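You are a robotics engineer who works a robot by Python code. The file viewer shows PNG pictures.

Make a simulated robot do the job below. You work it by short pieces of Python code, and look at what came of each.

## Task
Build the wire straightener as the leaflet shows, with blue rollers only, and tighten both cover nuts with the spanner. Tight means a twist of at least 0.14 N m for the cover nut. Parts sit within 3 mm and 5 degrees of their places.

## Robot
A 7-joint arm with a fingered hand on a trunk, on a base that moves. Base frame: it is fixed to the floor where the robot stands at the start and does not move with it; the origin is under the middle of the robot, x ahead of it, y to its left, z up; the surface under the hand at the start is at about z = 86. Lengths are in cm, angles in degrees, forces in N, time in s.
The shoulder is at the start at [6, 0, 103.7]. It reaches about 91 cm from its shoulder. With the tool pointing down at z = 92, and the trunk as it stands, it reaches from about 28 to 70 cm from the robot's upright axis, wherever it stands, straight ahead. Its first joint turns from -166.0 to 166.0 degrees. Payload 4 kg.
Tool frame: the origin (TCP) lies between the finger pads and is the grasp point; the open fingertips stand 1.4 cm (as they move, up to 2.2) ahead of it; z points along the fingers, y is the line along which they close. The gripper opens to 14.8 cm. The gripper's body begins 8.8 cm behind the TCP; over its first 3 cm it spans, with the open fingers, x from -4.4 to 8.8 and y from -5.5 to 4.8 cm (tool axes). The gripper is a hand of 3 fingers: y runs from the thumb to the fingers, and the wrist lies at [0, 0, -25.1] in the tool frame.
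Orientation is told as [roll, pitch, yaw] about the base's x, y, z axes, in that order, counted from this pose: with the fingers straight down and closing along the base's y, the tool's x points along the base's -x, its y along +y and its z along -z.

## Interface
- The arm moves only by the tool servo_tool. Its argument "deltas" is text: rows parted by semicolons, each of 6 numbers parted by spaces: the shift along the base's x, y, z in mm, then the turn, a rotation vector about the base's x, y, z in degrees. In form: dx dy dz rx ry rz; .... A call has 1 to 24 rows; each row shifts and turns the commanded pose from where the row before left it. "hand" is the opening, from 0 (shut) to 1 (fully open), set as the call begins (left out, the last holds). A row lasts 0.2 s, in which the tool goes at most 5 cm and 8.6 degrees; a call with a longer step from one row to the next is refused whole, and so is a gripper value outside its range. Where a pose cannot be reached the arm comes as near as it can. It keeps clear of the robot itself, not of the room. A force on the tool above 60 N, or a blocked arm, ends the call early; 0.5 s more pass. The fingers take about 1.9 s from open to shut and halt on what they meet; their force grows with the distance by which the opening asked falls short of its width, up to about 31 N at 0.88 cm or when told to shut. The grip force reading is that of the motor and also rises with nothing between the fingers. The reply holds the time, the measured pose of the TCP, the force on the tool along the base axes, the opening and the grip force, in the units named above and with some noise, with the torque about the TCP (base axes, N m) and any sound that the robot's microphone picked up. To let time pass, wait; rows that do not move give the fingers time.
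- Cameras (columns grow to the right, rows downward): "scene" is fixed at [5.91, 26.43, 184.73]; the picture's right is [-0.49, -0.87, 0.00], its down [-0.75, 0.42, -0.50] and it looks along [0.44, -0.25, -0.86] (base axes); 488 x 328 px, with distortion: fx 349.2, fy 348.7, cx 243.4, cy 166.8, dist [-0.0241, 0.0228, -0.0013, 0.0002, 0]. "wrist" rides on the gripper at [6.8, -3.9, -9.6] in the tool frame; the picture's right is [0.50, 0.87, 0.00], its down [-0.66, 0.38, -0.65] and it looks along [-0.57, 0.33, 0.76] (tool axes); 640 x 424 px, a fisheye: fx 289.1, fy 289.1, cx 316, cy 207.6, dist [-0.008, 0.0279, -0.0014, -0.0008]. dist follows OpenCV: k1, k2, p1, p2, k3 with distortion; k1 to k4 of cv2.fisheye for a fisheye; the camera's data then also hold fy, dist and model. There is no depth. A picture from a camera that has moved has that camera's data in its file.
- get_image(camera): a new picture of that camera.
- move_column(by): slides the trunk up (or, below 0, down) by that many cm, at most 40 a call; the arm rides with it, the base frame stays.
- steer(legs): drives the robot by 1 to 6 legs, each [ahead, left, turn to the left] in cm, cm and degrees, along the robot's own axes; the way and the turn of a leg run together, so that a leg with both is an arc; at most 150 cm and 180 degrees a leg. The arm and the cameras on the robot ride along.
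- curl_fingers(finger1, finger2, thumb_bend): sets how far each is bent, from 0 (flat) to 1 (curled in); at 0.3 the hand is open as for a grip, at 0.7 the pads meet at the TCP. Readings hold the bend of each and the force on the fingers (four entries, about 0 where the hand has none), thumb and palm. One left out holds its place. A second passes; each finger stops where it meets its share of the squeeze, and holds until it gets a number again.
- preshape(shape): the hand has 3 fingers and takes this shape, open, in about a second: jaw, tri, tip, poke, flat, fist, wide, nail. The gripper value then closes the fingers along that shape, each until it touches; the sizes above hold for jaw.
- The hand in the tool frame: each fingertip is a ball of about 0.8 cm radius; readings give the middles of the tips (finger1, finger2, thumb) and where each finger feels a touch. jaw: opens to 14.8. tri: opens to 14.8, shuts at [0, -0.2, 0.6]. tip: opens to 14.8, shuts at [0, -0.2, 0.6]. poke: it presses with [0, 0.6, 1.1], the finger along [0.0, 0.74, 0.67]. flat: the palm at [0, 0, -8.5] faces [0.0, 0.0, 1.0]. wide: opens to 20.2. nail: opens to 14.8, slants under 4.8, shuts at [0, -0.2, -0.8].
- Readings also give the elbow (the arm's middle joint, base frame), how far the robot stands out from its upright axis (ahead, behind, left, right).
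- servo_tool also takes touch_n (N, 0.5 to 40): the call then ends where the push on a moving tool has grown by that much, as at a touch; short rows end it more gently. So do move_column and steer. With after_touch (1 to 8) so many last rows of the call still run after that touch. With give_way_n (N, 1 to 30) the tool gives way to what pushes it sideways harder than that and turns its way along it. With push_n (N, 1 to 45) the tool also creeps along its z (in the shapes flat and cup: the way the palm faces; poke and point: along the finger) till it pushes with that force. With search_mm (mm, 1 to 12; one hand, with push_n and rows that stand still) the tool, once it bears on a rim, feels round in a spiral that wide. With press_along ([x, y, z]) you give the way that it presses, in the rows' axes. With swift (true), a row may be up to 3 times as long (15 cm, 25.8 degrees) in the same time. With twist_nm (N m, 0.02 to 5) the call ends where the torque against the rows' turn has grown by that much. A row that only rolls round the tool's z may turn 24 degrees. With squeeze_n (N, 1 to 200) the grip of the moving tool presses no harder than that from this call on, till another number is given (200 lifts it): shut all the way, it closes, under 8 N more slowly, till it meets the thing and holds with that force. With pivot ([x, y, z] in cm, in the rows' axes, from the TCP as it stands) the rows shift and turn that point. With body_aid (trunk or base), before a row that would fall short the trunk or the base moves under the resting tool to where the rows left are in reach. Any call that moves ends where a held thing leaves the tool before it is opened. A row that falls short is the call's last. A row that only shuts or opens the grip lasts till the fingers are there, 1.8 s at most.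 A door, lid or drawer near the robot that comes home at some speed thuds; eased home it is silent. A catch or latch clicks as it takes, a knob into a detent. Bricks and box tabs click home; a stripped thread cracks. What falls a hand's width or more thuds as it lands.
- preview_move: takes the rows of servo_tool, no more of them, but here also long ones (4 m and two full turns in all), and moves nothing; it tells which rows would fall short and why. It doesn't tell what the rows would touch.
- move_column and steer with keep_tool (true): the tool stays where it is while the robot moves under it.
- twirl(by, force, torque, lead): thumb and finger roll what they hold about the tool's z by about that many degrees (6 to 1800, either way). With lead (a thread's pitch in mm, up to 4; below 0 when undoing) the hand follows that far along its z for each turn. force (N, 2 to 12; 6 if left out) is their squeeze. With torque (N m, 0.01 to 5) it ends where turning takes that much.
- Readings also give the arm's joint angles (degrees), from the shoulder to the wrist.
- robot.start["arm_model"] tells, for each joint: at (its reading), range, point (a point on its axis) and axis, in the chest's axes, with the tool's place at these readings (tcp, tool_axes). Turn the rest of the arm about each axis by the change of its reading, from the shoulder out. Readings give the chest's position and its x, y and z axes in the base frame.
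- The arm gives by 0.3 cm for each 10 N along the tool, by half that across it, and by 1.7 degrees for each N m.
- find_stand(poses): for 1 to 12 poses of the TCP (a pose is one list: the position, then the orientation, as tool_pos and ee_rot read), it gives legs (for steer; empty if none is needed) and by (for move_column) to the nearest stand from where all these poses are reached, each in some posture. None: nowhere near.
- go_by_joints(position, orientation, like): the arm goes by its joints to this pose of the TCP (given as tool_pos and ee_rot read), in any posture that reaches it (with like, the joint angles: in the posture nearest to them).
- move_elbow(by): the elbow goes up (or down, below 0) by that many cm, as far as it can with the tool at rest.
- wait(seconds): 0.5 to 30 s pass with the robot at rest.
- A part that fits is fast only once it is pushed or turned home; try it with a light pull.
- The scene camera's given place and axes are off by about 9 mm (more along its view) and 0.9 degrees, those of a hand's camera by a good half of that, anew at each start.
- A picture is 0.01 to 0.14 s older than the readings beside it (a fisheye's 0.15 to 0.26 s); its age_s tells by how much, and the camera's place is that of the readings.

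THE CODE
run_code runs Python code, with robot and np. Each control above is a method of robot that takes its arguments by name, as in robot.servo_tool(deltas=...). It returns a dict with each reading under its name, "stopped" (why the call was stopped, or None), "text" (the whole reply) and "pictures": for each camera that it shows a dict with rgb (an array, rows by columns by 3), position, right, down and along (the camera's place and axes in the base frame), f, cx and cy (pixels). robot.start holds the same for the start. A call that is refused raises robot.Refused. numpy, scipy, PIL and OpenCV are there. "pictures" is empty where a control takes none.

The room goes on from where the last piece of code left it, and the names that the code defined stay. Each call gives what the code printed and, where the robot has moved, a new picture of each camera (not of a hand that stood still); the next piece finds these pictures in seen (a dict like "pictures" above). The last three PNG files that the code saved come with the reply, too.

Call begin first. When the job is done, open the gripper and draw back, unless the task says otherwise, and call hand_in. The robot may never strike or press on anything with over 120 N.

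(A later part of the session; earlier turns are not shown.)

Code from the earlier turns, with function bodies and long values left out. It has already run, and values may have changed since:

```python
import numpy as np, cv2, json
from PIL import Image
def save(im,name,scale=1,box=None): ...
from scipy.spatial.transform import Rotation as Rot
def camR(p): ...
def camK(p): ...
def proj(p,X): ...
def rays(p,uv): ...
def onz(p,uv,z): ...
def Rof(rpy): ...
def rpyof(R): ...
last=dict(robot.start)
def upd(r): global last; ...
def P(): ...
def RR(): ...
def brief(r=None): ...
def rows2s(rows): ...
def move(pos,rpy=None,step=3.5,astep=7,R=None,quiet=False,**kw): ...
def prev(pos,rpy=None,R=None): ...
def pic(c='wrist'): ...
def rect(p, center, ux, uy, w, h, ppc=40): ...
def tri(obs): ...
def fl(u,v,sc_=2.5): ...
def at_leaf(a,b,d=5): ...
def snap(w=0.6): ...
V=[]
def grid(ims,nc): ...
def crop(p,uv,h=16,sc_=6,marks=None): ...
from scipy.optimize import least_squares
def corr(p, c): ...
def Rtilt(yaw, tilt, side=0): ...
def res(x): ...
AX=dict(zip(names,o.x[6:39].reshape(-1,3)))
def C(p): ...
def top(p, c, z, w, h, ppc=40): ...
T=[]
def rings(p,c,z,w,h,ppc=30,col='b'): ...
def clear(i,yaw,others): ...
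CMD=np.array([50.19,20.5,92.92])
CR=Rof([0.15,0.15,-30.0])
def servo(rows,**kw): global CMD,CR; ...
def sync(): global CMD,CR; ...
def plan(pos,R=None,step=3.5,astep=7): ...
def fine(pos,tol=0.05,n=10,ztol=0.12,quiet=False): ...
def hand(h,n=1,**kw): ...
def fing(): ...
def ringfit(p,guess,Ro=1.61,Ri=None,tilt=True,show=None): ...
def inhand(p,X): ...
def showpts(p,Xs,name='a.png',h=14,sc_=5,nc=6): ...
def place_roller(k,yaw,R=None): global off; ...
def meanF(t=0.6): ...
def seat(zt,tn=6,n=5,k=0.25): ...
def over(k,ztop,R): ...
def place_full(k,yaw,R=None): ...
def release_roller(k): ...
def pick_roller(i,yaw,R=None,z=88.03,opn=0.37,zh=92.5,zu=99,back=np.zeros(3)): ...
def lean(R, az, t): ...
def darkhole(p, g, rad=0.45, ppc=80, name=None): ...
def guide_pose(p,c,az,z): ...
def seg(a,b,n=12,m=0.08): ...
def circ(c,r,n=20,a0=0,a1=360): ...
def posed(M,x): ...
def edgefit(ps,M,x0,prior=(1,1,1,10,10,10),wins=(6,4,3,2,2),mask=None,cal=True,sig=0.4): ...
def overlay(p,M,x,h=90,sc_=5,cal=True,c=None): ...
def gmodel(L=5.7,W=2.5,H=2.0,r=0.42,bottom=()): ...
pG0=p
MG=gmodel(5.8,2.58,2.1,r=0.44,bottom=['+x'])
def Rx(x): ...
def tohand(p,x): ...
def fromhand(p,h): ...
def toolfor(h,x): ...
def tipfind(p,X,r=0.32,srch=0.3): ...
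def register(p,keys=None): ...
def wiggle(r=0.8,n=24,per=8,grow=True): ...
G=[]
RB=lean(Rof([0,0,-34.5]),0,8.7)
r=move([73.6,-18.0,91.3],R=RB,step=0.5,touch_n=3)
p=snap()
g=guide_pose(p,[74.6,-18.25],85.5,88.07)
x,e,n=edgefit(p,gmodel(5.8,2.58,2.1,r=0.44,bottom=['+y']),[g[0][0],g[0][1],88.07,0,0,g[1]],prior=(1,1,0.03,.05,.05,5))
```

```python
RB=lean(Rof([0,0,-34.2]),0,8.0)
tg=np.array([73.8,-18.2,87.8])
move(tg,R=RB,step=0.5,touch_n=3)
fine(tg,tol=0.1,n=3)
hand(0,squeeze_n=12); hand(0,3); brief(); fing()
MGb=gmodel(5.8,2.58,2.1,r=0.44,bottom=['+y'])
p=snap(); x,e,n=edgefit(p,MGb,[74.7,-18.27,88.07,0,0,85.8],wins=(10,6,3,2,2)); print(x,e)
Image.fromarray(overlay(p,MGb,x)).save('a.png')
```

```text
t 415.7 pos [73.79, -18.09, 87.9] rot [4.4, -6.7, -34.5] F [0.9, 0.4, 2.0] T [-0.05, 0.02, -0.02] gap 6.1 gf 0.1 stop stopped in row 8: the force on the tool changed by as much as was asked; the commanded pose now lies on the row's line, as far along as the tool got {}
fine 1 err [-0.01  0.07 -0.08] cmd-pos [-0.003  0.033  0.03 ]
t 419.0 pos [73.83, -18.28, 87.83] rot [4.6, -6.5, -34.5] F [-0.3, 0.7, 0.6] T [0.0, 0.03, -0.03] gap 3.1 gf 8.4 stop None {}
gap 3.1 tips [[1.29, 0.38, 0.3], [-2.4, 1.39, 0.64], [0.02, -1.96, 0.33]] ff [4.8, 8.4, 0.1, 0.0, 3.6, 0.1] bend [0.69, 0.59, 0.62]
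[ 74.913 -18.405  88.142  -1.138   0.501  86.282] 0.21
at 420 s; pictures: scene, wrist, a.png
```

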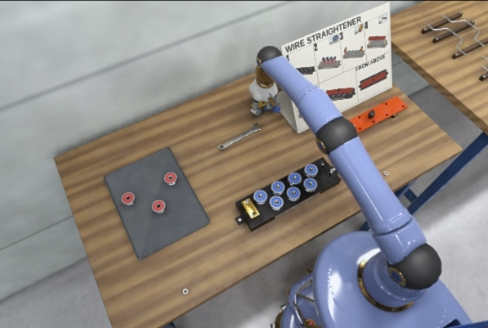

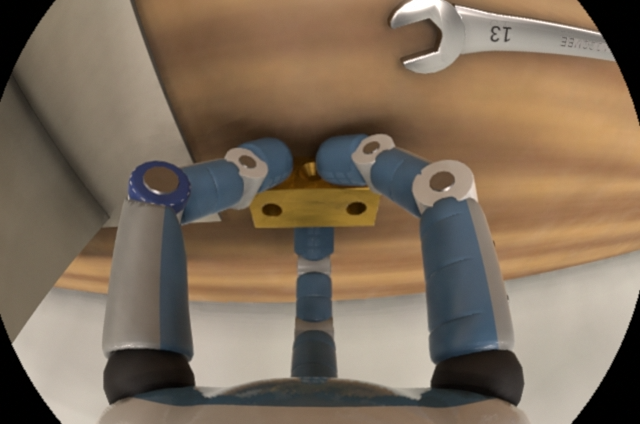

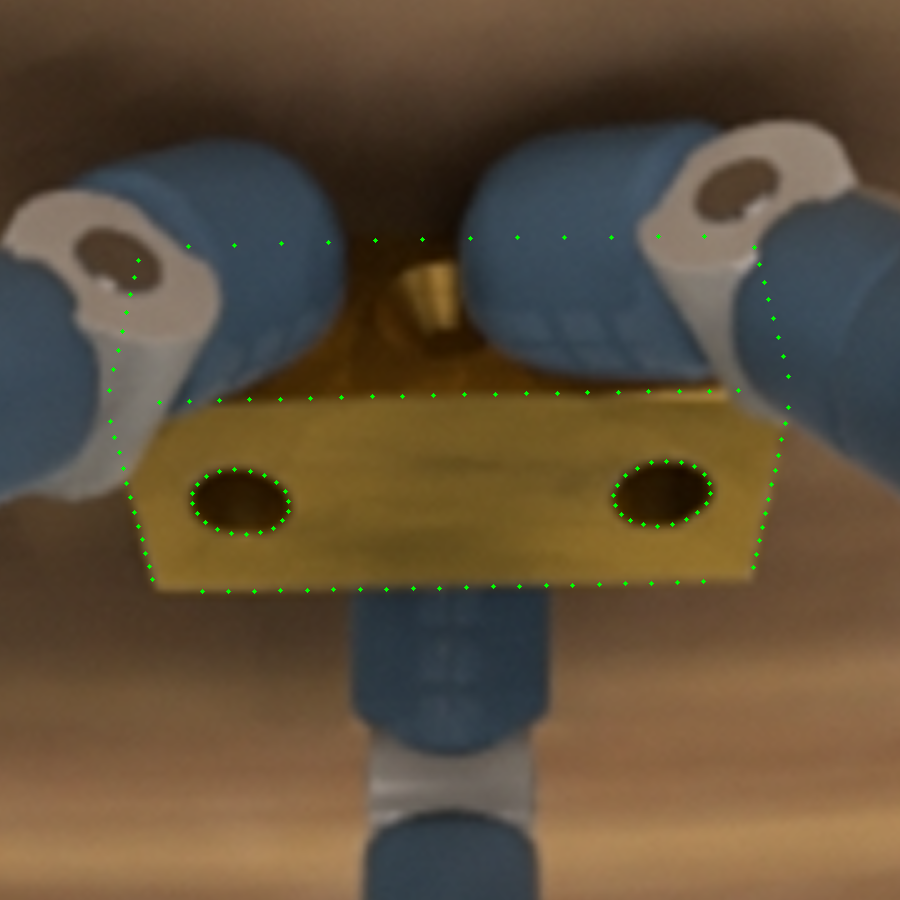

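```python
hB=tohand(p,x); print(hB[0])
move(CMD+[-0.3,0.3,2.5],step=0.4); fing()
move(CMD+[-1,8,0.5],step=1.0)
move([62,-8,99],step=2)
p=snap(); x,e,n=edgefit(p,MGb,fromhand(p,hB),wins=(10,6,3,2,2)); print(x,e); hB=tohand(p,x); print(hB[0]); fing()
Image.fromarray(overlay(p,MGb,x)).save('a.png')
```

```text
[-0.992  0.525 -0.159]
t 421.6 pos [73.58, -17.78, 90.42] rot [4.6, -6.5, -34.5] F [-0.4, 0.9, -2.5] T [0.01, 0.01, 0.01] gap 2.9 gf 12.0 stop None {}
gap 2.9 tips [[1.08, 0.07, 0.28], [-2.4, 1.39, 0.64], [-0.05, -1.77, 0.33]] ff [7.5, 12.0, 0.0, 0.0, 4.6, 0.1] bend [0.7, 0.59, 0.63]
t 423.9 pos [72.53, -9.78, 90.8] rot [4.6, -6.5, -34.5] F [0.3, -0.6, -1.7] T [0.02, 0.04, -0.03] gap 2.98 gf 12.5 stop None {}
t 425.8 pos [62.14, -8.01, 99.16] rot [4.8, -6.6, -34.5] F [0.6, -0.3, -2.4] T [0.01, 0.04, 0.01] gap 2.89 gf 11.7 stop None {}
[63.38  -8.13  99.232 -2.409  0.122 85.894] 0.23
[-1.097  0.613  0.077]
gap 2.89 tips [[1.06, 0.16, 0.34], [-2.53, 1.35, 0.62], [-0.05, -1.77, 0.33]] ff [8.9, 13.6, 0.0, 0.1, 4.7, 0.0] bend [0.7, 0.59, 0.63]
at 426 s; pictures: scene, wrist, a.png
```

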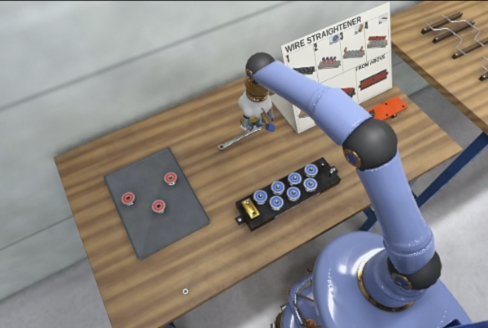

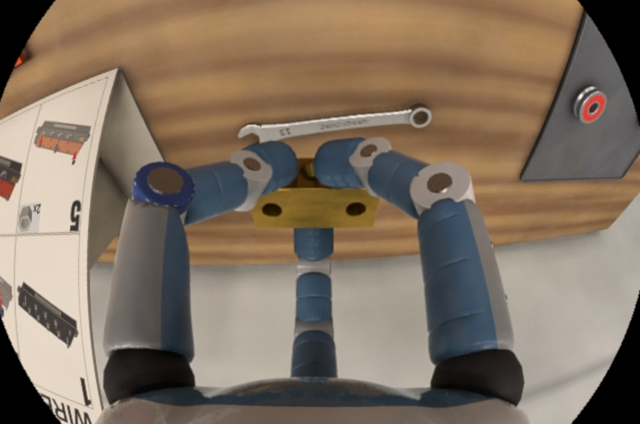

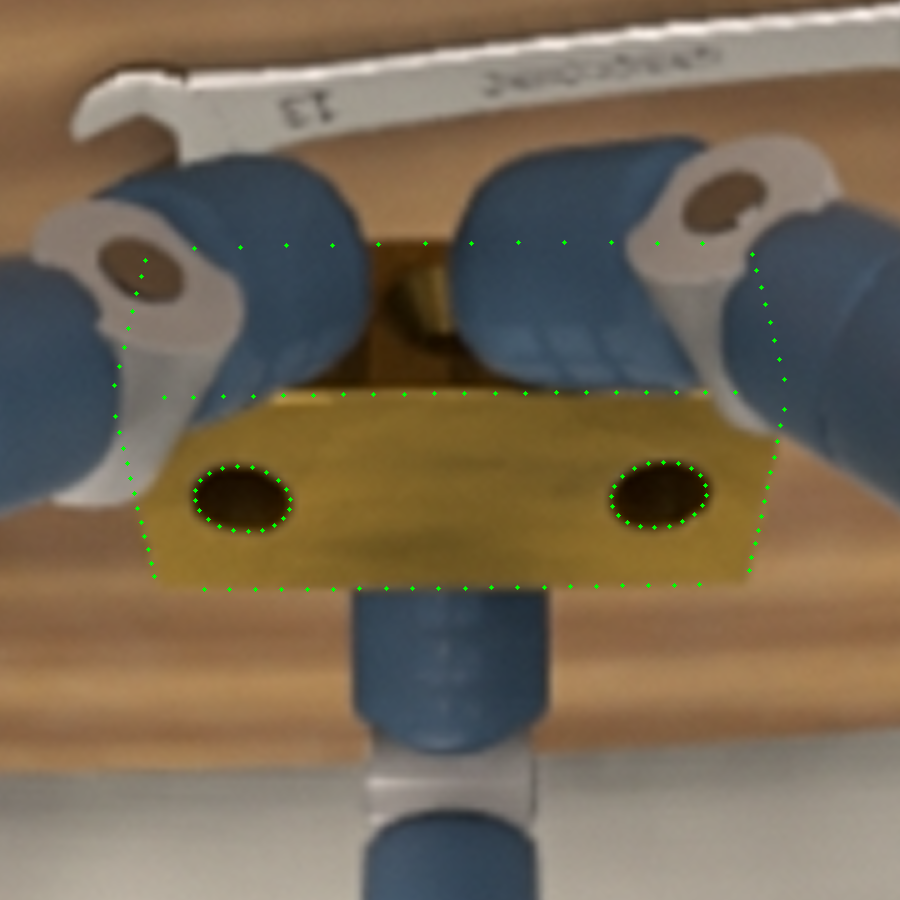

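```python
a_,b_=2.9,1.29
MGb=np.vstack([seg([-a_,-b_,0],[a_,-b_,0],20),seg([a_,-b_,0],[a_,0.3,0],8),seg([-a_,-b_,0],[-a_,0.3,0],8),circ([1.9,0,0],0.44,30),circ([-1.9,0,0],0.44,30),seg([-0.7,b_,0],[1.0,b_,0],8),seg([-0.5,b_,-2.1],[0.1,b_,-2.1],6)])
x,e,n=edgefit(p,MGb,fromhand(p,hB),wins=(3,2,2)); print(x,e); hB=tohand(p,x); print(hB[0])
print(guide_pose(p,x[:3],x[5],x[2]))
GR=(AX['SR'][:2]+AX['PR'][:2])/2; print(GR)
tp,Rt=toolfor(hB,[48,-14,100,0,0,130]); move(tp,R=Rt,step=2.5,astep=6)
tp,Rt=toolfor(hB,[GR[0],GR[1],99,0,0,180.4]); move(tp,R=Rt,step=2.5,astep=6); print(last['joint angles'])
p=snap(); reg=register(p); x,e,n=edgefit(p,MGb,fromhand(p,hB)); print(x,e); hB=tohand(p,x); print(hB[0])
Image.fromarray(overlay(p,MGb,x)).save('a.png'); showpts(p,AX,'b.png')
```

```text
[63.353 -8.129 99.256 -1.773 -0.004 86.026] 0.22
[-1.077  0.601  0.049]
(array([63.358, -8.127, 99.256]), np.float64(86.02967064951723), np.float64(3.819515438915771), [np.float64(0.437), np.float64(0.432)], [np.float64(0.007), np.float64(0.008)])
[ 41.056 -22.408]
t 428.5 pos [47.01, -14.45, 99.98] rot [3.9, -5.3, 9.5] F [-0.2, -0.1, -1.8] T [-0.04, 0.01, -0.01] gap 2.96 gf 11.8 stop None {}
t 430.8 pos [41.22, -23.75, 98.97] rot [3.8, -5.0, 60.0] F [1.1, -0.8, -2.8] T [0.0, 0.0, 0.0] gap 2.83 gf 11.8 stop None {}
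[8.3, 5.5, -5.5, 115.0, 7.3, 62.0, -167.8]
   B1 [0.3 0.3] 3 36.3
   B2 [ 0.18 -0.3 ] 22 31.0
   B3 [ 0.16 -0.12] 33 26.1
   B4 [ 0.04 -0.02] 14 21.7
   F1 [ 0.22 -0.08] 31 33.6
   F2 [-0.04 -0.24] 56 28.5
   F3 [-0.3  -0.16] 12 23.8
   SL [-0.3  -0.28] 0 40.0
   SR [ 0.  -0.1] 101 18.3
   PL [-0.26 -0.3 ] 17 40.9
   PR [ 0.02 -0.1 ] 97 20.2
[  41.149  -22.742   99.013   -1.931    0.287 -178.869] 0.2
[-0.833  0.57   0.071]
at 431 s; pictures: scene, wrist, a.png, b.png
```

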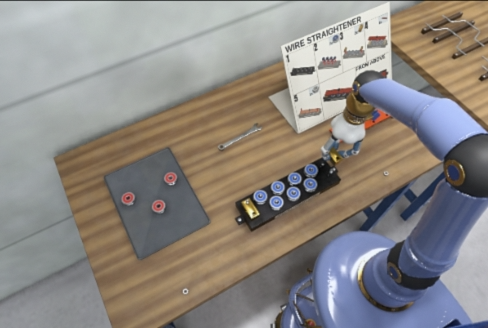

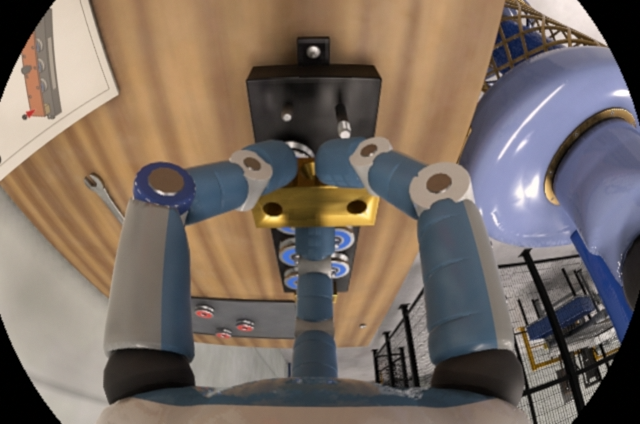

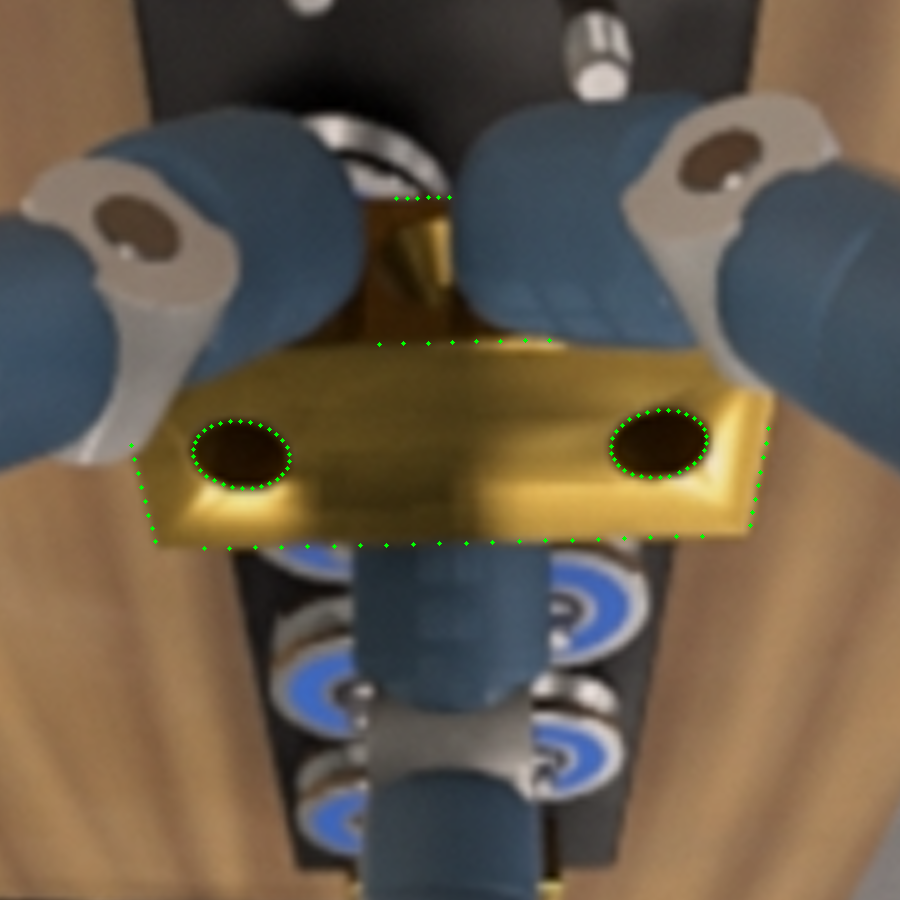

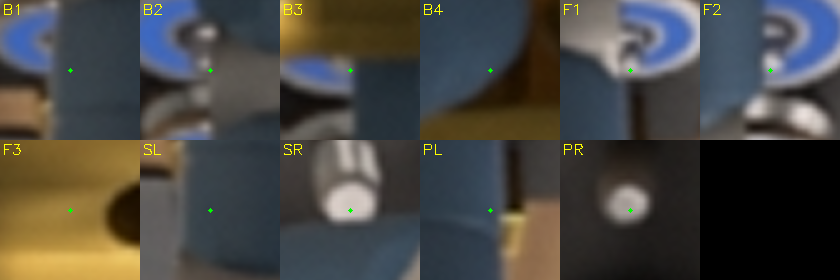

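```python
def camtool(p): Rt=Rof(p['ee_rot']); return Rt.T@(p['position']-p['tool_pos']),(camR(p)@Rt)[2]
for t in V[:3]+V[8:]+G+[pG0,p]: print(camtool(t),t['ee_rot'])
for i in range(3):
    p=snap(); x,e,n=edgefit(p,MGb,fromhand(p,hB),wins=(3,2,2)); print(x,e,tohand(p,x)[0],camtool(p)[0])
```

```text
(array([ 6.603, -4.002, -9.468]), array([-0.566,  0.328,  0.757])) [ -0.3   0.1 -30. ]
(array([ 6.637, -3.818, -9.565]), array([-0.566,  0.327,  0.757])) [  0.   -0.3 -30.1]
(array([ 6.7  , -3.859, -9.597]), array([-0.568,  0.327,  0.755])) [  0.1   0.  -29.9]
(array([ 6.946, -4.115, -9.424]), array([-0.566,  0.327,  0.757])) [ 13.2 -21.3 -32.6]
(array([ 6.687, -3.859, -9.466]), array([-0.566,  0.328,  0.756])) [ 26.3   4.5 -31.5]
(array([ 6.79 , -3.865, -9.646]), array([-0.566,  0.327,  0.757])) [-17.3 -20.3 -24.6]
(array([ 6.717, -4.089, -9.541]), array([-0.567,  0.327,  0.756])) [ -13.3   21.6 -112.1]
(array([ 6.775, -3.849, -9.575]), array([-0.565,  0.326,  0.758])) [-13.4  21.3  47.4]
(array([ 6.622, -3.892, -9.629]), array([-0.567,  0.327,  0.756])) [  5.   -8.3 -30. ]
(array([ 6.663, -3.885, -9.422]), array([-0.567,  0.324,  0.758])) [  4.9  -8.8 -29.9]
(array([ 6.748, -3.841, -9.483]), array([-0.566,  0.327,  0.757])) [ -0.2   0.2 -91. ]
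(array([ 6.827, -3.937, -9.498]), array([-0.564,  0.327,  0.758])) [ 3.8 -5.2 60. ]
[  41.15   -22.754   99.025   -1.885    0.162 -178.801] 0.19 [-0.819  0.574  0.057] [ 6.837 -3.919 -9.498]
[  41.146  -22.755   99.026   -1.938    0.29  -178.856] 0.2 [-0.817  0.576  0.056] [ 6.837 -3.919 -9.498]
[  41.192  -22.771   99.05    -2.317   -0.035 -178.994] 0.2 [-0.828  0.53   0.03 ] [ 6.832 -3.928 -9.498]
at 433 s; pictures: scene, wrist
```

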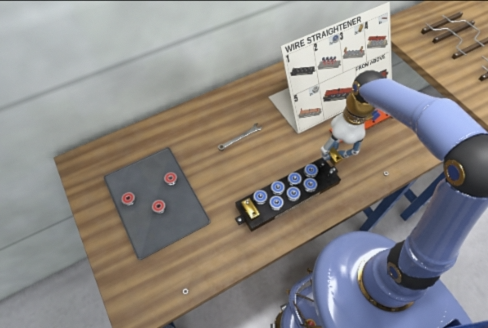

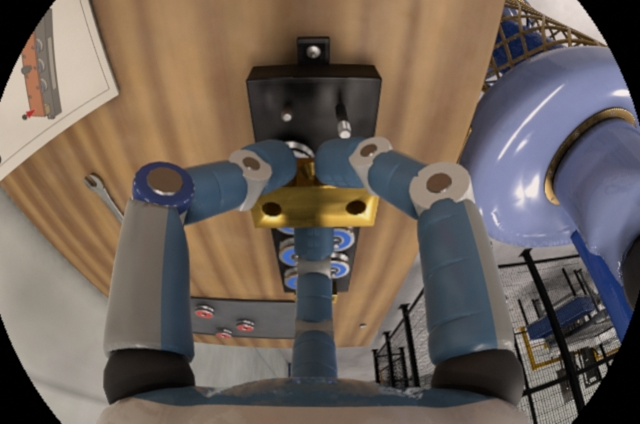

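```python
L=[]
for i in range(10):
    robot.servo_tool(deltas='0 0 10 0 0 0; 0 0 0 0 0 0; 0 0 -10 0 0 0')
    p=snap()
    uv=[]
    for k in ('SR','PR'):
        d,s_=tipfind(p,AX[k],0.27); uv.append(proj(C(p),AX[k]+np.r_[d,0])[0])
    if i==0: pref=p; 
    M_=cv2.phaseCorrelate(*[cv2.cvtColor(t['rgb'],cv2.COLOR_RGB2GRAY)[20:125,230:400].astype(np.float32) for t in (pref,p)],cv2.createHanningWindow((170,105),cv2.CV_32F))[0]
    L.append(np.r_[p['tool_pos'],p['position'],M_,proj(C(p),AX['PR'])[0]])
L=np.array(L); print(L-L.mean(0)); print(L.std(0)); print(L.mean(0),CMD)
```

```text
[[-0.037 -0.03  -0.013 -0.077 -0.033 -0.081  0.128  0.618 -1.085  1.359]
 [ 0.073  0.09  -0.053 -0.077 -0.183 -0.041 -0.255  1.488 -1.377  2.456]
 [-0.127 -0.    -0.013 -0.077  0.027  0.229 -0.859 -0.045 -0.859 -1.784]
 [-0.007  0.06  -0.023  0.013  0.067 -0.011 -0.24  -0.881 -0.152 -0.837]
 [ 0.043  0.03  -0.013  0.053  0.037 -0.001  0.144 -0.838  0.445 -0.548]
 [-0.037 -0.04   0.047  0.043  0.017  0.029 -0.09  -0.423  0.363 -0.504]
 [-0.007 -0.     0.057  0.053  0.117 -0.001  0.493 -0.684  0.956 -1.551]
 [-0.017 -0.06   0.007  0.043  0.067 -0.051  0.266  0.057  0.819 -0.56 ]
 [ 0.053 -0.01  -0.003 -0.047 -0.073  0.089 -0.348 -0.052 -0.148  0.278]
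 [ 0.063 -0.04   0.007  0.073 -0.043 -0.161  0.759  0.761  1.038  1.69 ]]
[0.058 0.045 0.031 0.059 0.082 0.099 0.438 0.728 0.828 1.34 ]
[ 41.017 -23.75   99.053  41.157 -32.547 107.741  -0.128  -0.618 284.892 115.799] [ 41.041 -23.639  98.912]
at 450 s; pictures: scene, wrist
```

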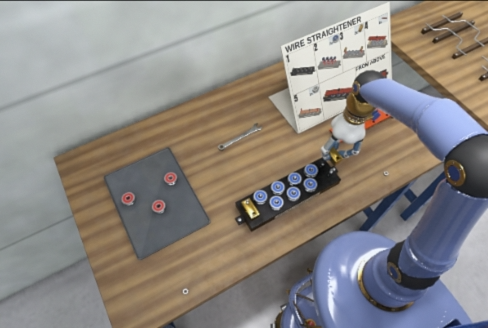

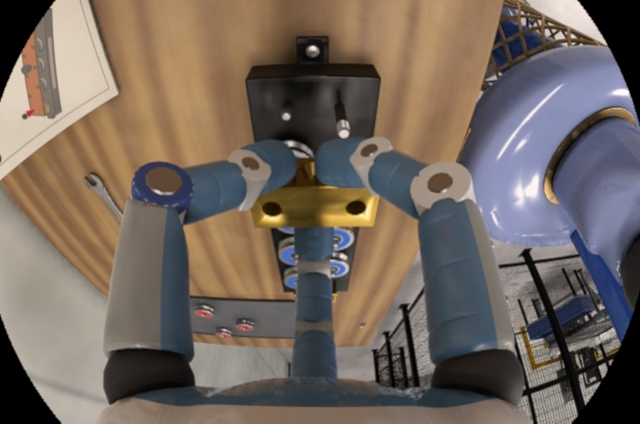

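```python
CAMT=np.mean([camtool(t)[0] for t in V+T+G],axis=0)
CAMA=np.mean([camR(t)@Rof(t['ee_rot']) for t in V+T+G],axis=0); U_,_,Vt_=np.linalg.svd(CAMA); CAMA=U_@Vt_; print(CAMT,CAMA)
def snap(w=0.6):
    r0=upd(robot.wait(seconds=max(w,0.5)))
    p=robot.get_image(camera='wrist')['pictures']['wrist']
    U_,_,Vt_=np.linalg.svd(camR(p)); Rt=(U_@Vt_).T@CAMA
    p['read_pos']=np.array(r0['tool_pos']); p['ee_rot']=rpyof(Rt); p['tool_pos']=p['position']-Rt@CAMT
    p['tips']=np.array(r0['fingertips']); p['joints']=r0['joint angles']; p['cmd']=CMD.copy(); p['F']=np.array(r0['force'])
    return p
def servo(rows,**kw):
    global CMD,CR
    r=upd(robot.servo_tool(deltas=rows2s(rows),**kw))
    for w in rows:
        CMD=CMD+np.array(w[:3])/10; CR=Rot.from_rotvec(w[3:],degrees=True).as_matrix()@CR
    e=P()-CMD; ea=Rot.from_matrix(RR()@CR.T).as_rotvec(degrees=True)
    if any(k in kw for k in('give_way_n','pivot','search_mm')) or np.linalg.norm(ea)>2.0:
        CMD=P(); CR=RR()
    elif r['stopped'] or 'push_n' in kw:
        d=np.array(rows)[:,:3].sum(0)
        if 'push_n' in kw or np.linalg.norm(d[:2])<0.2*abs(d[2]): CMD=np.r_[CMD[:2]+0.2*e[:2],P()[2]]
        else: CMD=P()
        if np.abs(np.array(rows)[:,3:]).sum()>1: CR=RR()
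    elif np.linalg.norm(e)>0.6: CMD=P()
    elif np.linalg.norm(r['force'])<3.5 and np.abs(np.array(rows)).sum()>10:
        CMD=CMD+0.1*e; CR=Rot.from_rotvec(0.1*ea,degrees=True).as_matrix()@CR
    return r
def nudge(d,rv=(0,0,0),piv=None,**kw):
    # shift (cm) and turn (deg) about world point piv
    d=np.array(d,float)
    if piv is not None:
        a=CMD-np.array(piv); d=d+Rot.from_rotvec(rv,degrees=True).apply(a)-a
    n=int(max(1,np.ceil(np.linalg.norm(d)/1.0),np.ceil(np.linalg.norm(rv)/4)))
    return servo([list(d*10/n)+list(np.array(rv)/n)]*n,**kw)
p=snap(); x,e,n=edgefit(p,MGb,[41.0,-22.7,99.05,-1.9,0,181]); hB=tohand(p,x); print(x,hB[0])
reg=register(p,['SR','PR'])
tgt=GR+reg; print(tgt-x[:2])
nudge([*(tgt-x[:2]),0],rv=(-1.2,0,180.4-(x[5]%360)),piv=x[:3])
p=snap(); x,e,n=edgefit(p,MGb,fromhand(p,hB)); hB=tohand(p,x); print(x,hB[0]); reg=register(p,['SR','PR']); print(GR+reg-x[:2], last['joint angles'])
```

```text
[ 6.743 -3.904 -9.539] [[ 0.5    0.866 -0.   ]
 [-0.655  0.378 -0.654]
 [-0.566  0.327  0.757]]
[ 41.089 -22.727  99.096  -2.261  -0.021 180.621] [-0.939  0.551 -0.03 ]
   SR [-0.02 -0.08] 116 18.3
   PR [-0.02 -0.12] 121 20.2
[-0.052  0.218]
[  40.935  -22.451   99.245   -1.396   -0.139 -179.287] [-0.947  0.549 -0.027]
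   SR [-0.16  0.02] 101 18.3
   PR [-0.12  0.  ] 105 20.3
[-0.018  0.053] [7.9, 5.0, -4.8, 115.2, 6.1, 62.0, -165.9]
at 452 s; pictures: scene, wrist
```

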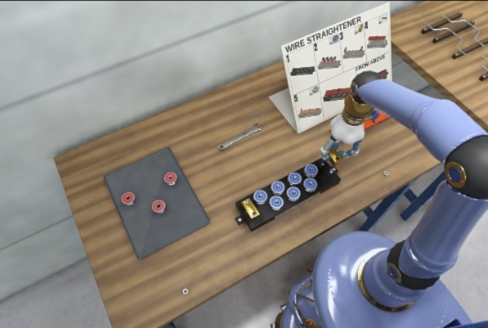

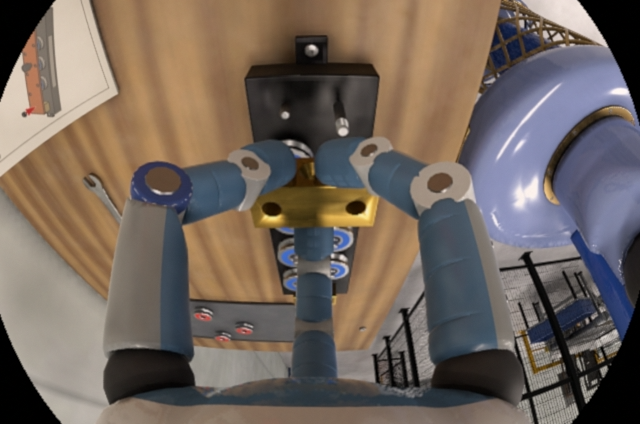

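```python
nudge([-0.02,0.02,-4.0])
r=servo([[0,0,-2,0,0,0]]*24,touch_n=4); brief(); fing()
print(meanF())
p=snap(); x,e,n=edgefit(p,MGb,fromhand(p,hB)); print(x,e,tohand(p,x)[0])
Image.fromarray(overlay(p,MGb,x)).save('a.png')
```

```text
t 458.7 pos [40.9, -23.47, 90.85] rot [3.5, -4.2, 59.9] F [0.6, 1.2, -2.4] T [-0.01, 0.05, 0.0] gap 2.93 gf 11.9 stop stopped in row 23: the force on the tool changed by as much as was asked; the commanded pose now lies on the row's line, as far along as the tool got {}
gap 2.93 tips [[1.15, 0.09, 0.25], [-2.37, 1.48, 0.62], [0.0, -1.66, 0.27]] ff [6.2, 11.5, 0.0, 0.0, 4.9, 0.0] bend [0.71, 0.59, 0.63]
(array([-0.53,  0.32, -1.27]), array([ 0.01, -0.04,  0.01]))
[  40.965  -22.407   91.074   -0.403    0.903 -178.488] 0.23 [-0.915  0.504 -0.075]
at 460 s; pictures: scene, wrist, a.png
```

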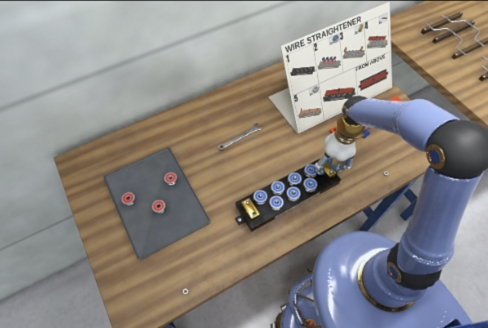

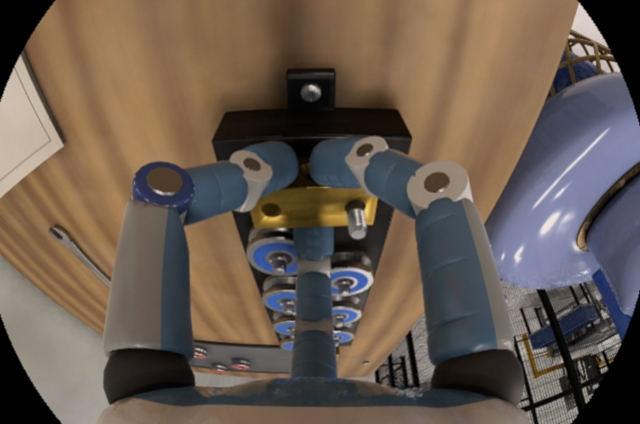

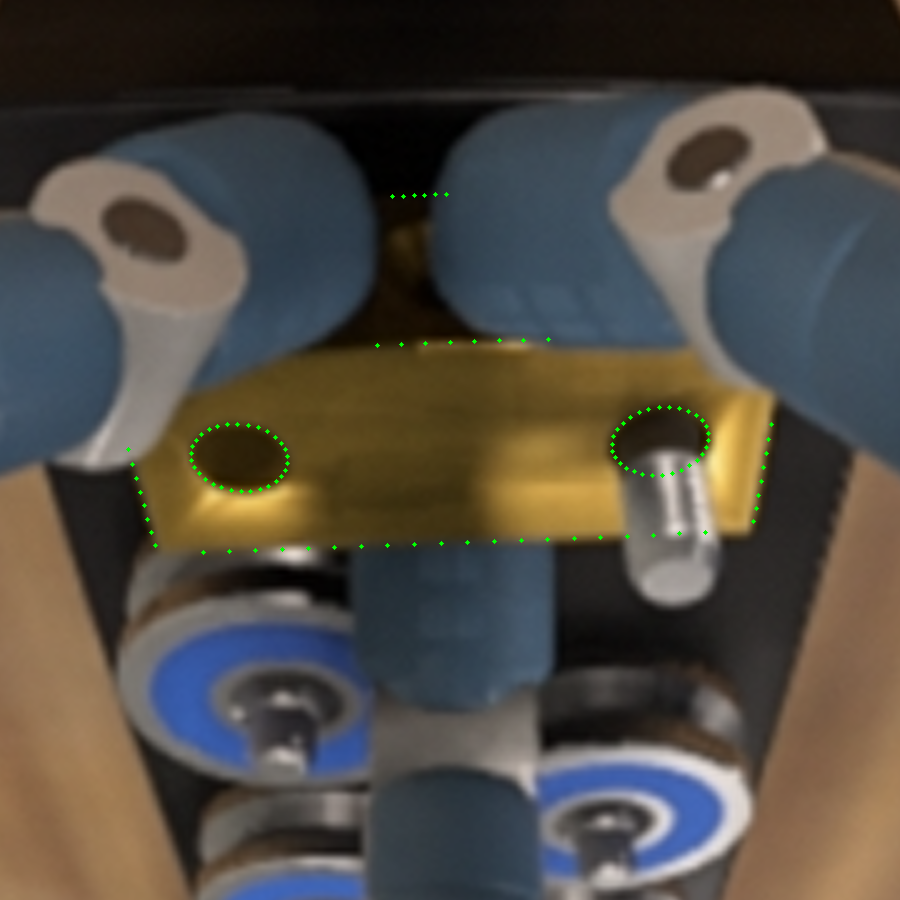

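```python
hand(0.315); brief(); fing(); print(meanF())
move(CMD+[0,0,3],step=0.4,touch_n=3)
move(CMD+[0,0,5],quiet=True,hand=0.42)
move([41,-22,100],[0,0,-30],hand=1)
K=[snap()]
r=upd(robot.steer(legs=[[0,-8,0]])); sync(); print(r['robot x, y, heading'],r['chest position'])
for pos in ([44,-40,99],[44,-50,99],[44,-60,99]):
    move(pos,[0,0,-30]); K.append(snap())
Image.fromarray(grid([top(C(t),[51.5,-50],87.6,36,11,42) for t in K[1:]],1)).save('a.png')
save(K[2]['rgb'][::-1,::-1].copy(),'b.png',2.5)
save(K[0]['rgb'][::-1,::-1].copy(),'c.png',2)
```

```text
t 461.4 pos [40.87, -23.51, 90.86] rot [3.5, -4.2, 60.0] F [-1.6, -1.1, -0.2] T [0.06, -0.01, 0.03] gap 4.8 gf 0.1 stop None {}
gap 4.8 tips [[2.57, 1.48, 0.67], [-3.08, 1.93, 0.56], [0.03, -3.11, 0.61]] ff [0.1, 1.7, 0.0, 0.0, 0.0, 0.0] bend [0.58, 0.55, 0.58]
(array([-0.94, -1.04,  0.38]), array([ 0.01, -0.02,  0.06]))
t 464.0 pos [40.96, -23.49, 93.83] rot [3.5, -4.2, 60.0] F [0.2, 0.9, 0.2] T [0.01, -0.01, -0.02] gap 4.76 gf 0.0 stop None {}
t 467.9 pos [40.87, -22.02, 100.11] rot [0.0, -0.3, -30.3] F [-0.9, -0.6, -1.3] T [0.04, -0.01, 0.0] gap 14.71 gf 0.0 stop None {}
[-0.16, -25.99, -0.1] [-0.18, -25.99, 103.81]
t 470.8 pos [43.9, -39.71, 99.12] rot [0.1, 0.0, -30.2] F [-0.3, -0.5, 0.5] T [0.0, 0.03, -0.03] gap 14.71 gf 0.1 stop None {}
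t 472.4 pos [43.81, -49.76, 99.18] rot [0.1, 0.0, -30.2] F [-0.4, 0.1, -0.1] T [-0.01, -0.05, 0.03] gap 14.71 gf 0.0 stop None {}
t 474.0 pos [43.92, -59.96, 99.2] rot [0.2, 0.0, -29.6] F [-0.7, 0.2, 0.8] T [0.01, 0.02, -0.02] gap 14.71 gf 0.0 stop None {}
at 475 s; pictures: scene, wrist, a.png, b.png, c.png
```

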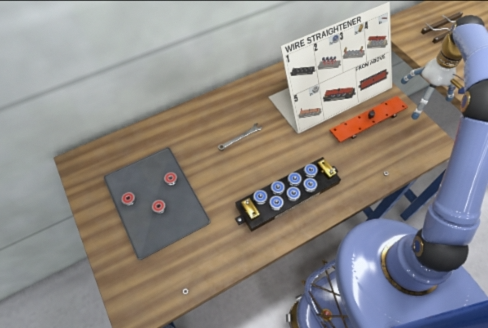

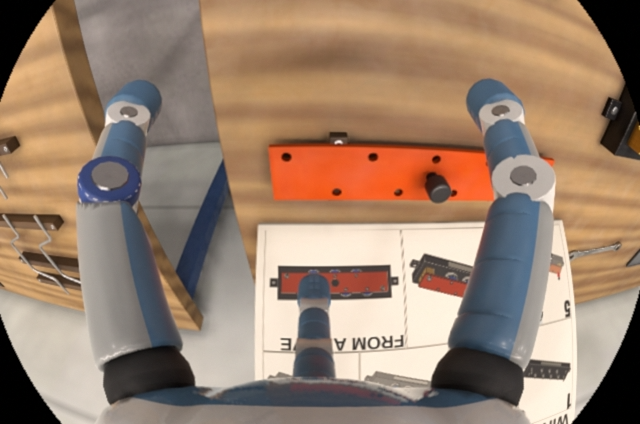

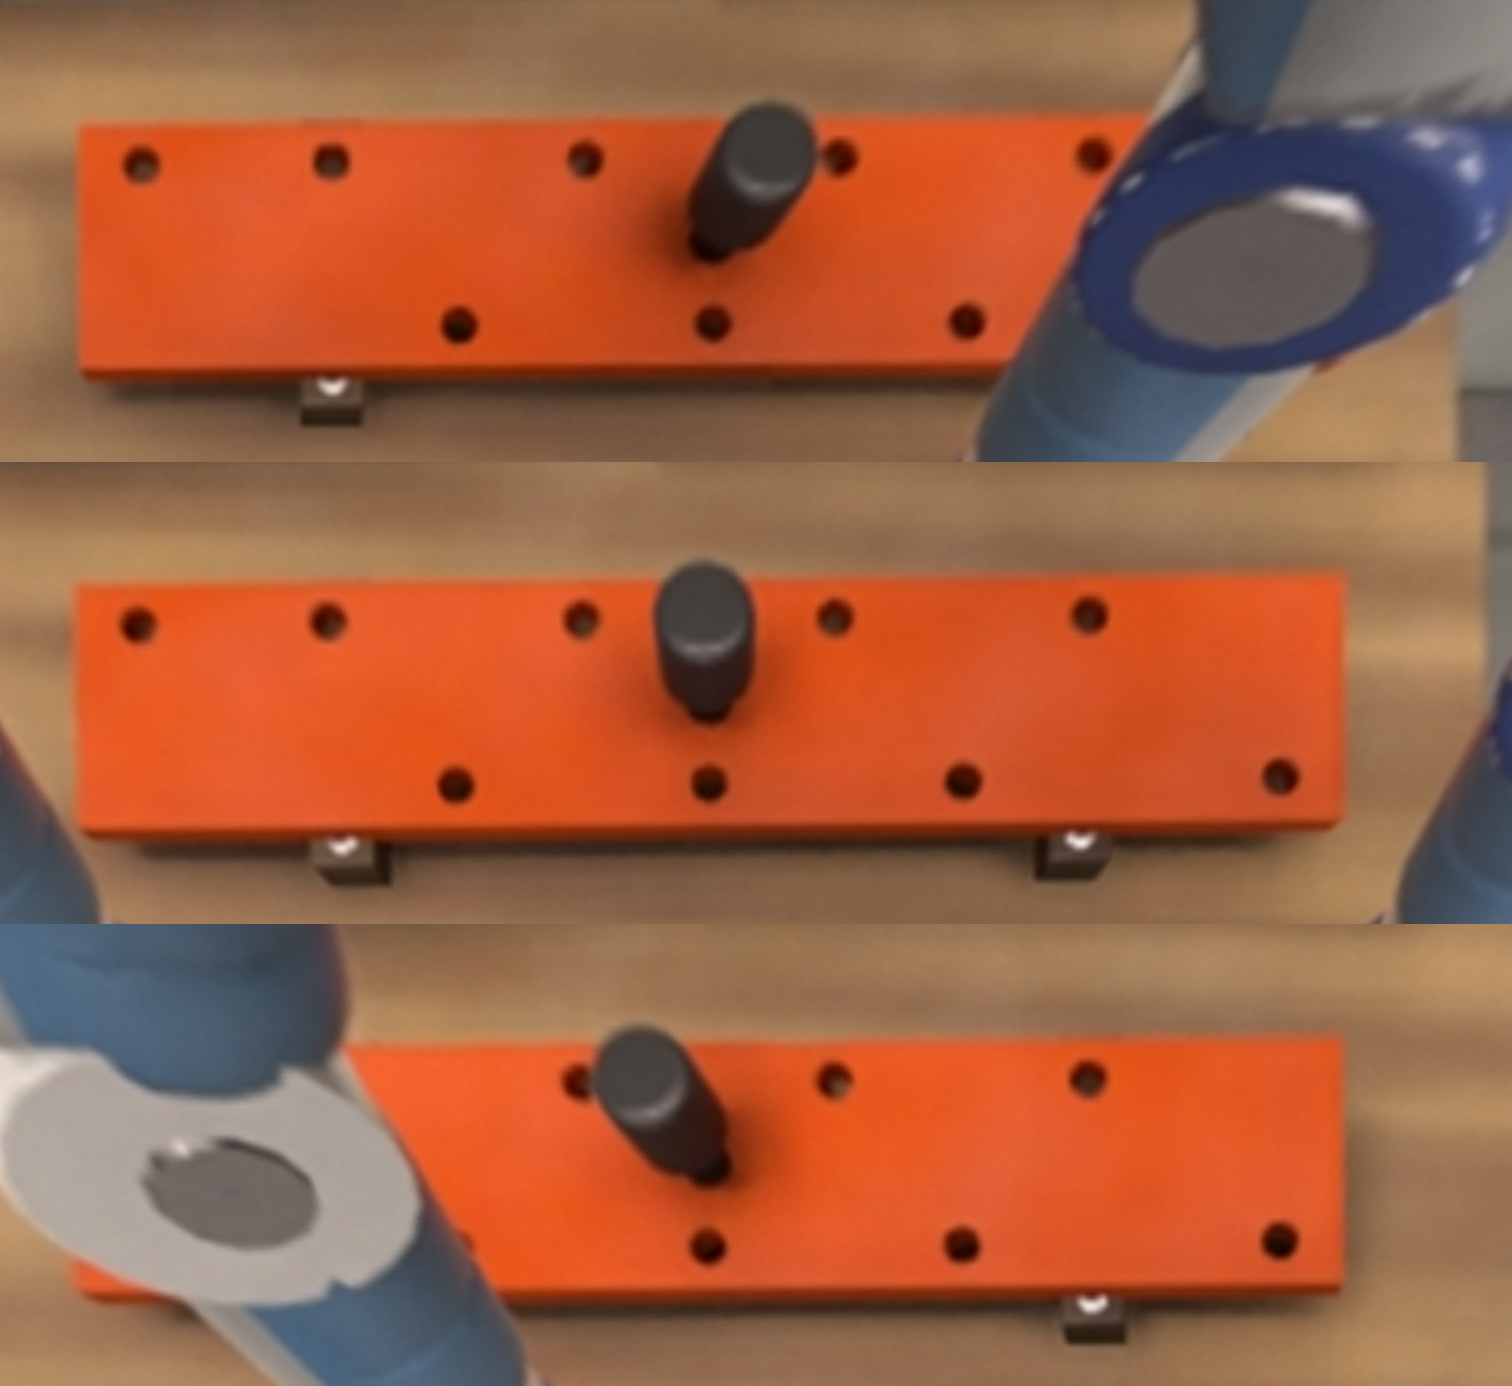

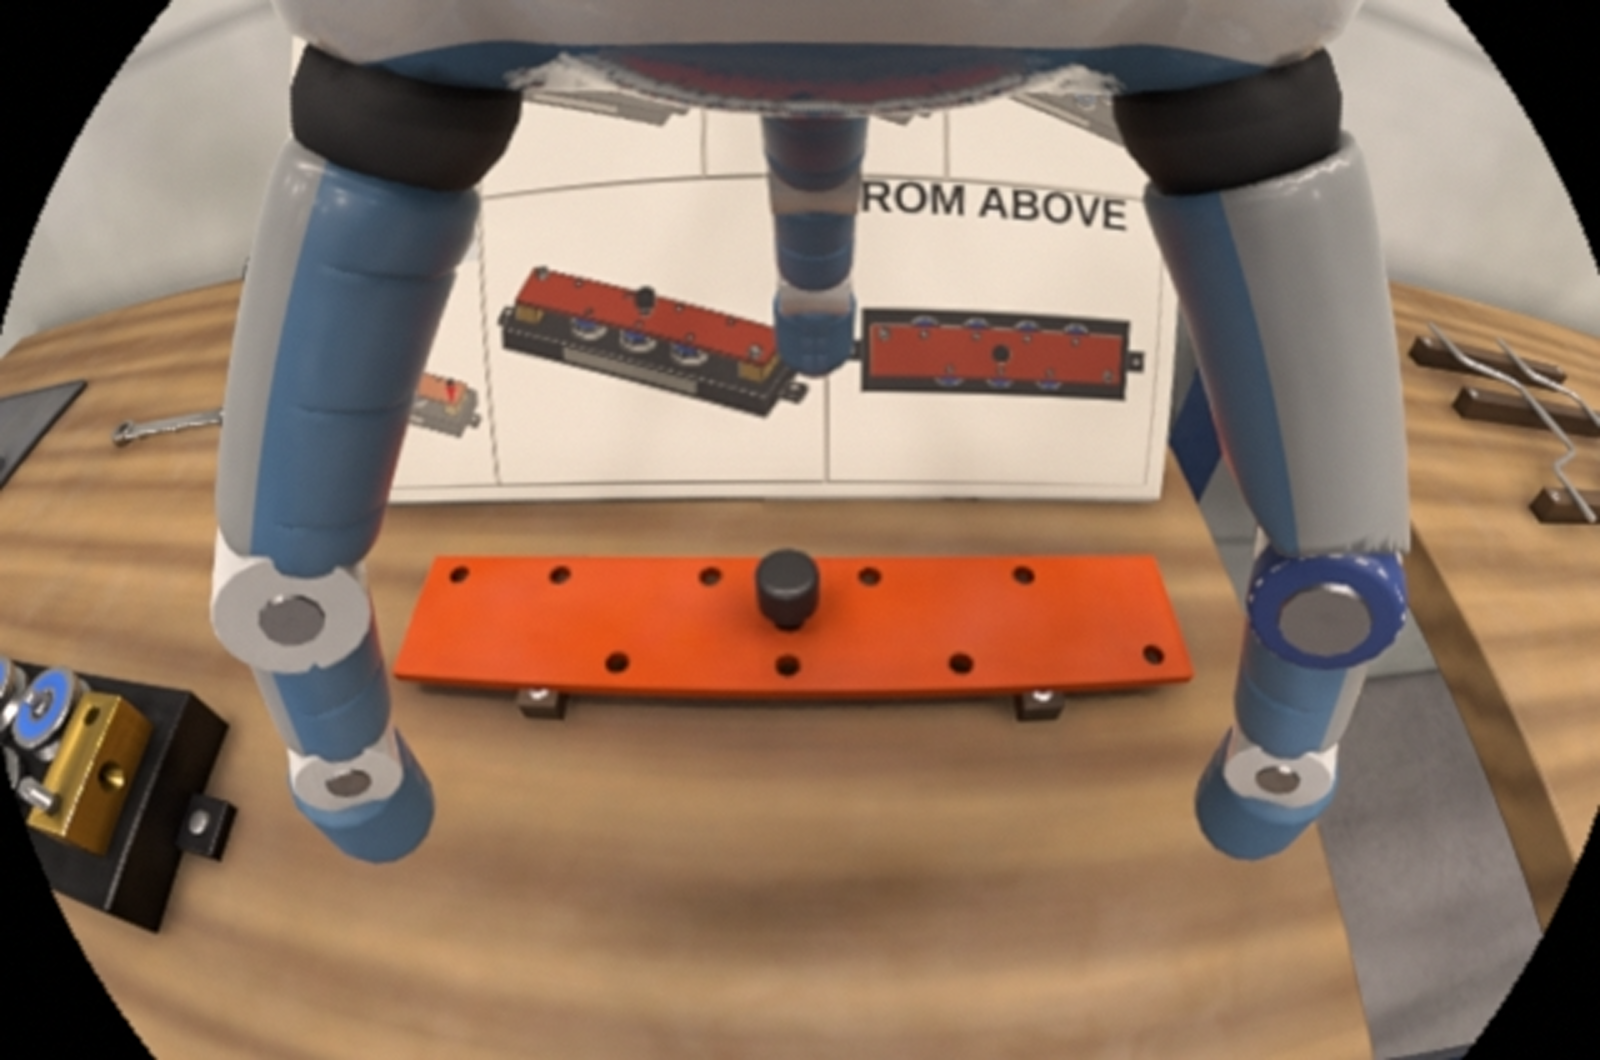

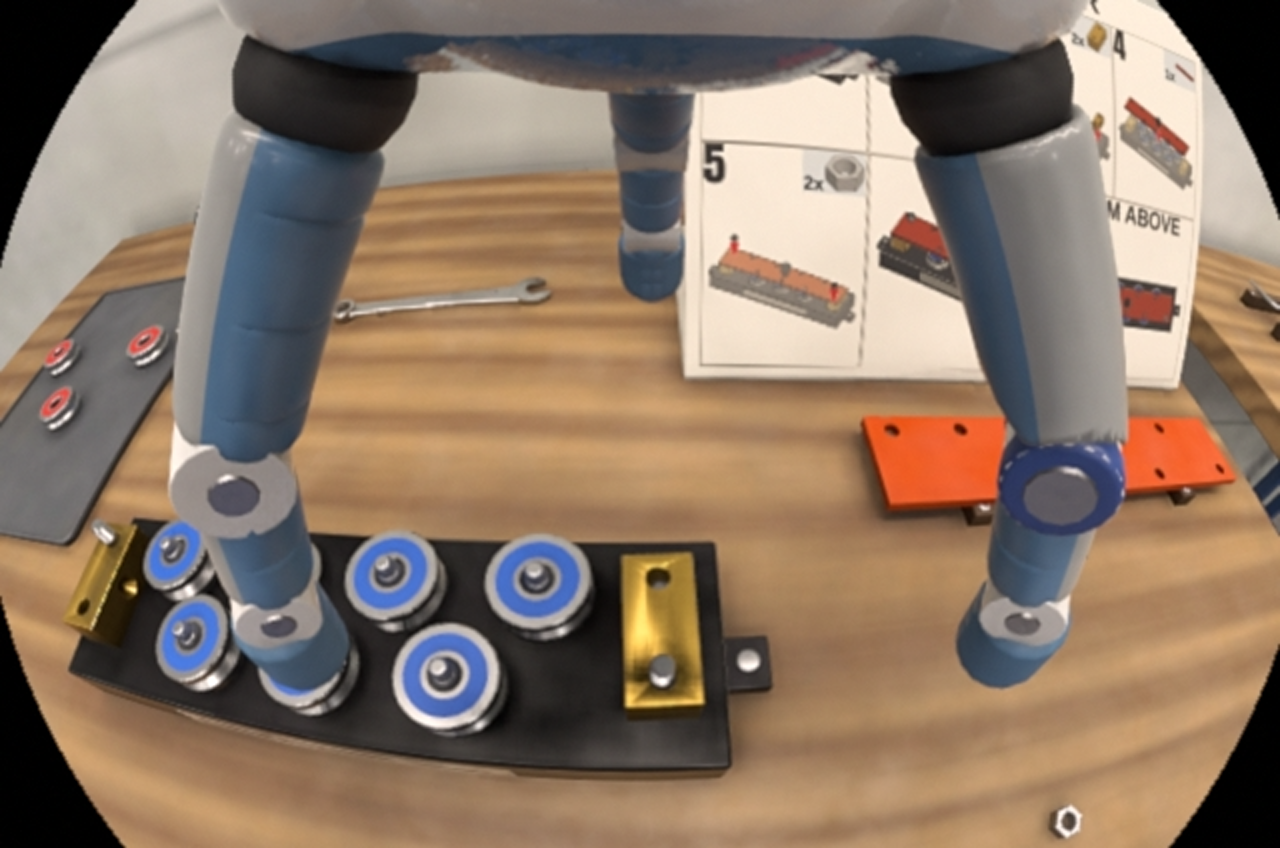

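```python
CH={'SL':(1.9,13.5),'B1':(1.95,9),'B2':(1.95,3),'B3':(1.95,-3),'B4':(1.95,-9),'F1':(-1.95,6),'F2':(-1.95,0),'F3':(-1.95,-6),'SR':(-1.9,-13.5)}
def cmodel(W=2.9,L=15,r=0.43,t=0.5):
    return np.vstack([circ([*c,0],r,16) for c in CH.values()]+[seg([W,-L,0],[W,L,0],40,0.02),seg([-W,-L,-t],[-W,L,-t],40,0.02),seg([-W,L,0],[W,L,0],10),seg([-W,-L,0],[W,-L,0],10)])
MC=cmodel(); MCh=np.vstack([circ([*c,0],0.43,16) for c in CH.values()])
xc,e,n=edgefit(K[1:],MCh,[51.3,-48.9,87.65,0,0,0.45],wins=(5,3,2,2)); print(xc,e)
Rc_=Rx(xc)
for k,c in CH.items():
    g,r_,e=darkhole(K[2],xc[:3]+Rc_@np.r_[c,0]); print(k,Rc_.T@(g-xc[:3]),r_)
def pix(t,cx_,cy_,u,v,z=87.6,w=36,h=11,ppc=42): return proj(C(t),[cx_-(v-int(h*ppc)/2)/ppc,cy_-(u-int(w*ppc)/2)/ppc,z])[0]
print(tri([(C(K[1]),pix(K[1],51.5,-50,770,146)),(C(K[2]),pix(K[2],51.5,-50,704,608-462)),(C(K[3]),pix(K[3],51.5,-50,638,1070-924))]))
Image.fromarray(overlay(K[2],MC,xc,h=170,sc_=4.5)[500:1050]).save('a.png')
# base pattern in the same model
A_=np.array([AX[k][:2] for k in CH]); B_=np.array(list(CH.values()))
f=lambda y:(B_@Rot.from_euler('z',y[2],degrees=True).as_matrix()[:2,:2].T+y[:2]-A_).ravel()
ob=least_squares(f,[41,-9,0]); XB=ob.x; print(XB,ob.fun.reshape(-1,2))
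```

```text
[ 51.2   -48.898  87.734  -0.039   0.096   0.424] 0.38
SL [ 1.912 13.512  0.   ] 0.3469154917577465
B1 [1.965 9.006 0.   ] 0.36534925728484263
B2 [1.981 3.02  0.   ] 0.371956819547536
B3 [ 1.985 -2.971  0.   ] 0.37576986657409867
B4 [ 1.956 -8.999  0.   ] 0.3837252735810234
F1 [-1.923  6.042  0.   ] 0.37072576504938065
F2 [-1.906  0.041  0.   ] 0.3761396257664937
F3 [-1.907 -5.987  0.   ] 0.37403603831802124
SR [ -1.88  -13.468   0.   ] 0.38314673136148925
(array([ 51.24 , -48.885,  90.449]), [[0.0, 0.1], [-0.0, 0.1], [0.0, -0.1]])
[40.953 -8.948  0.376] [[-0.028  0.018]
 [ 0.002  0.019]
 [ 0.022  0.021]
 [ 0.018 -0.012]
 [ 0.022 -0.017]
 [ 0.001  0.025]
 [ 0.007  0.004]
 [ 0.004 -0.022]
 [-0.049 -0.035]]
at 475 s; pictures: a.png
```

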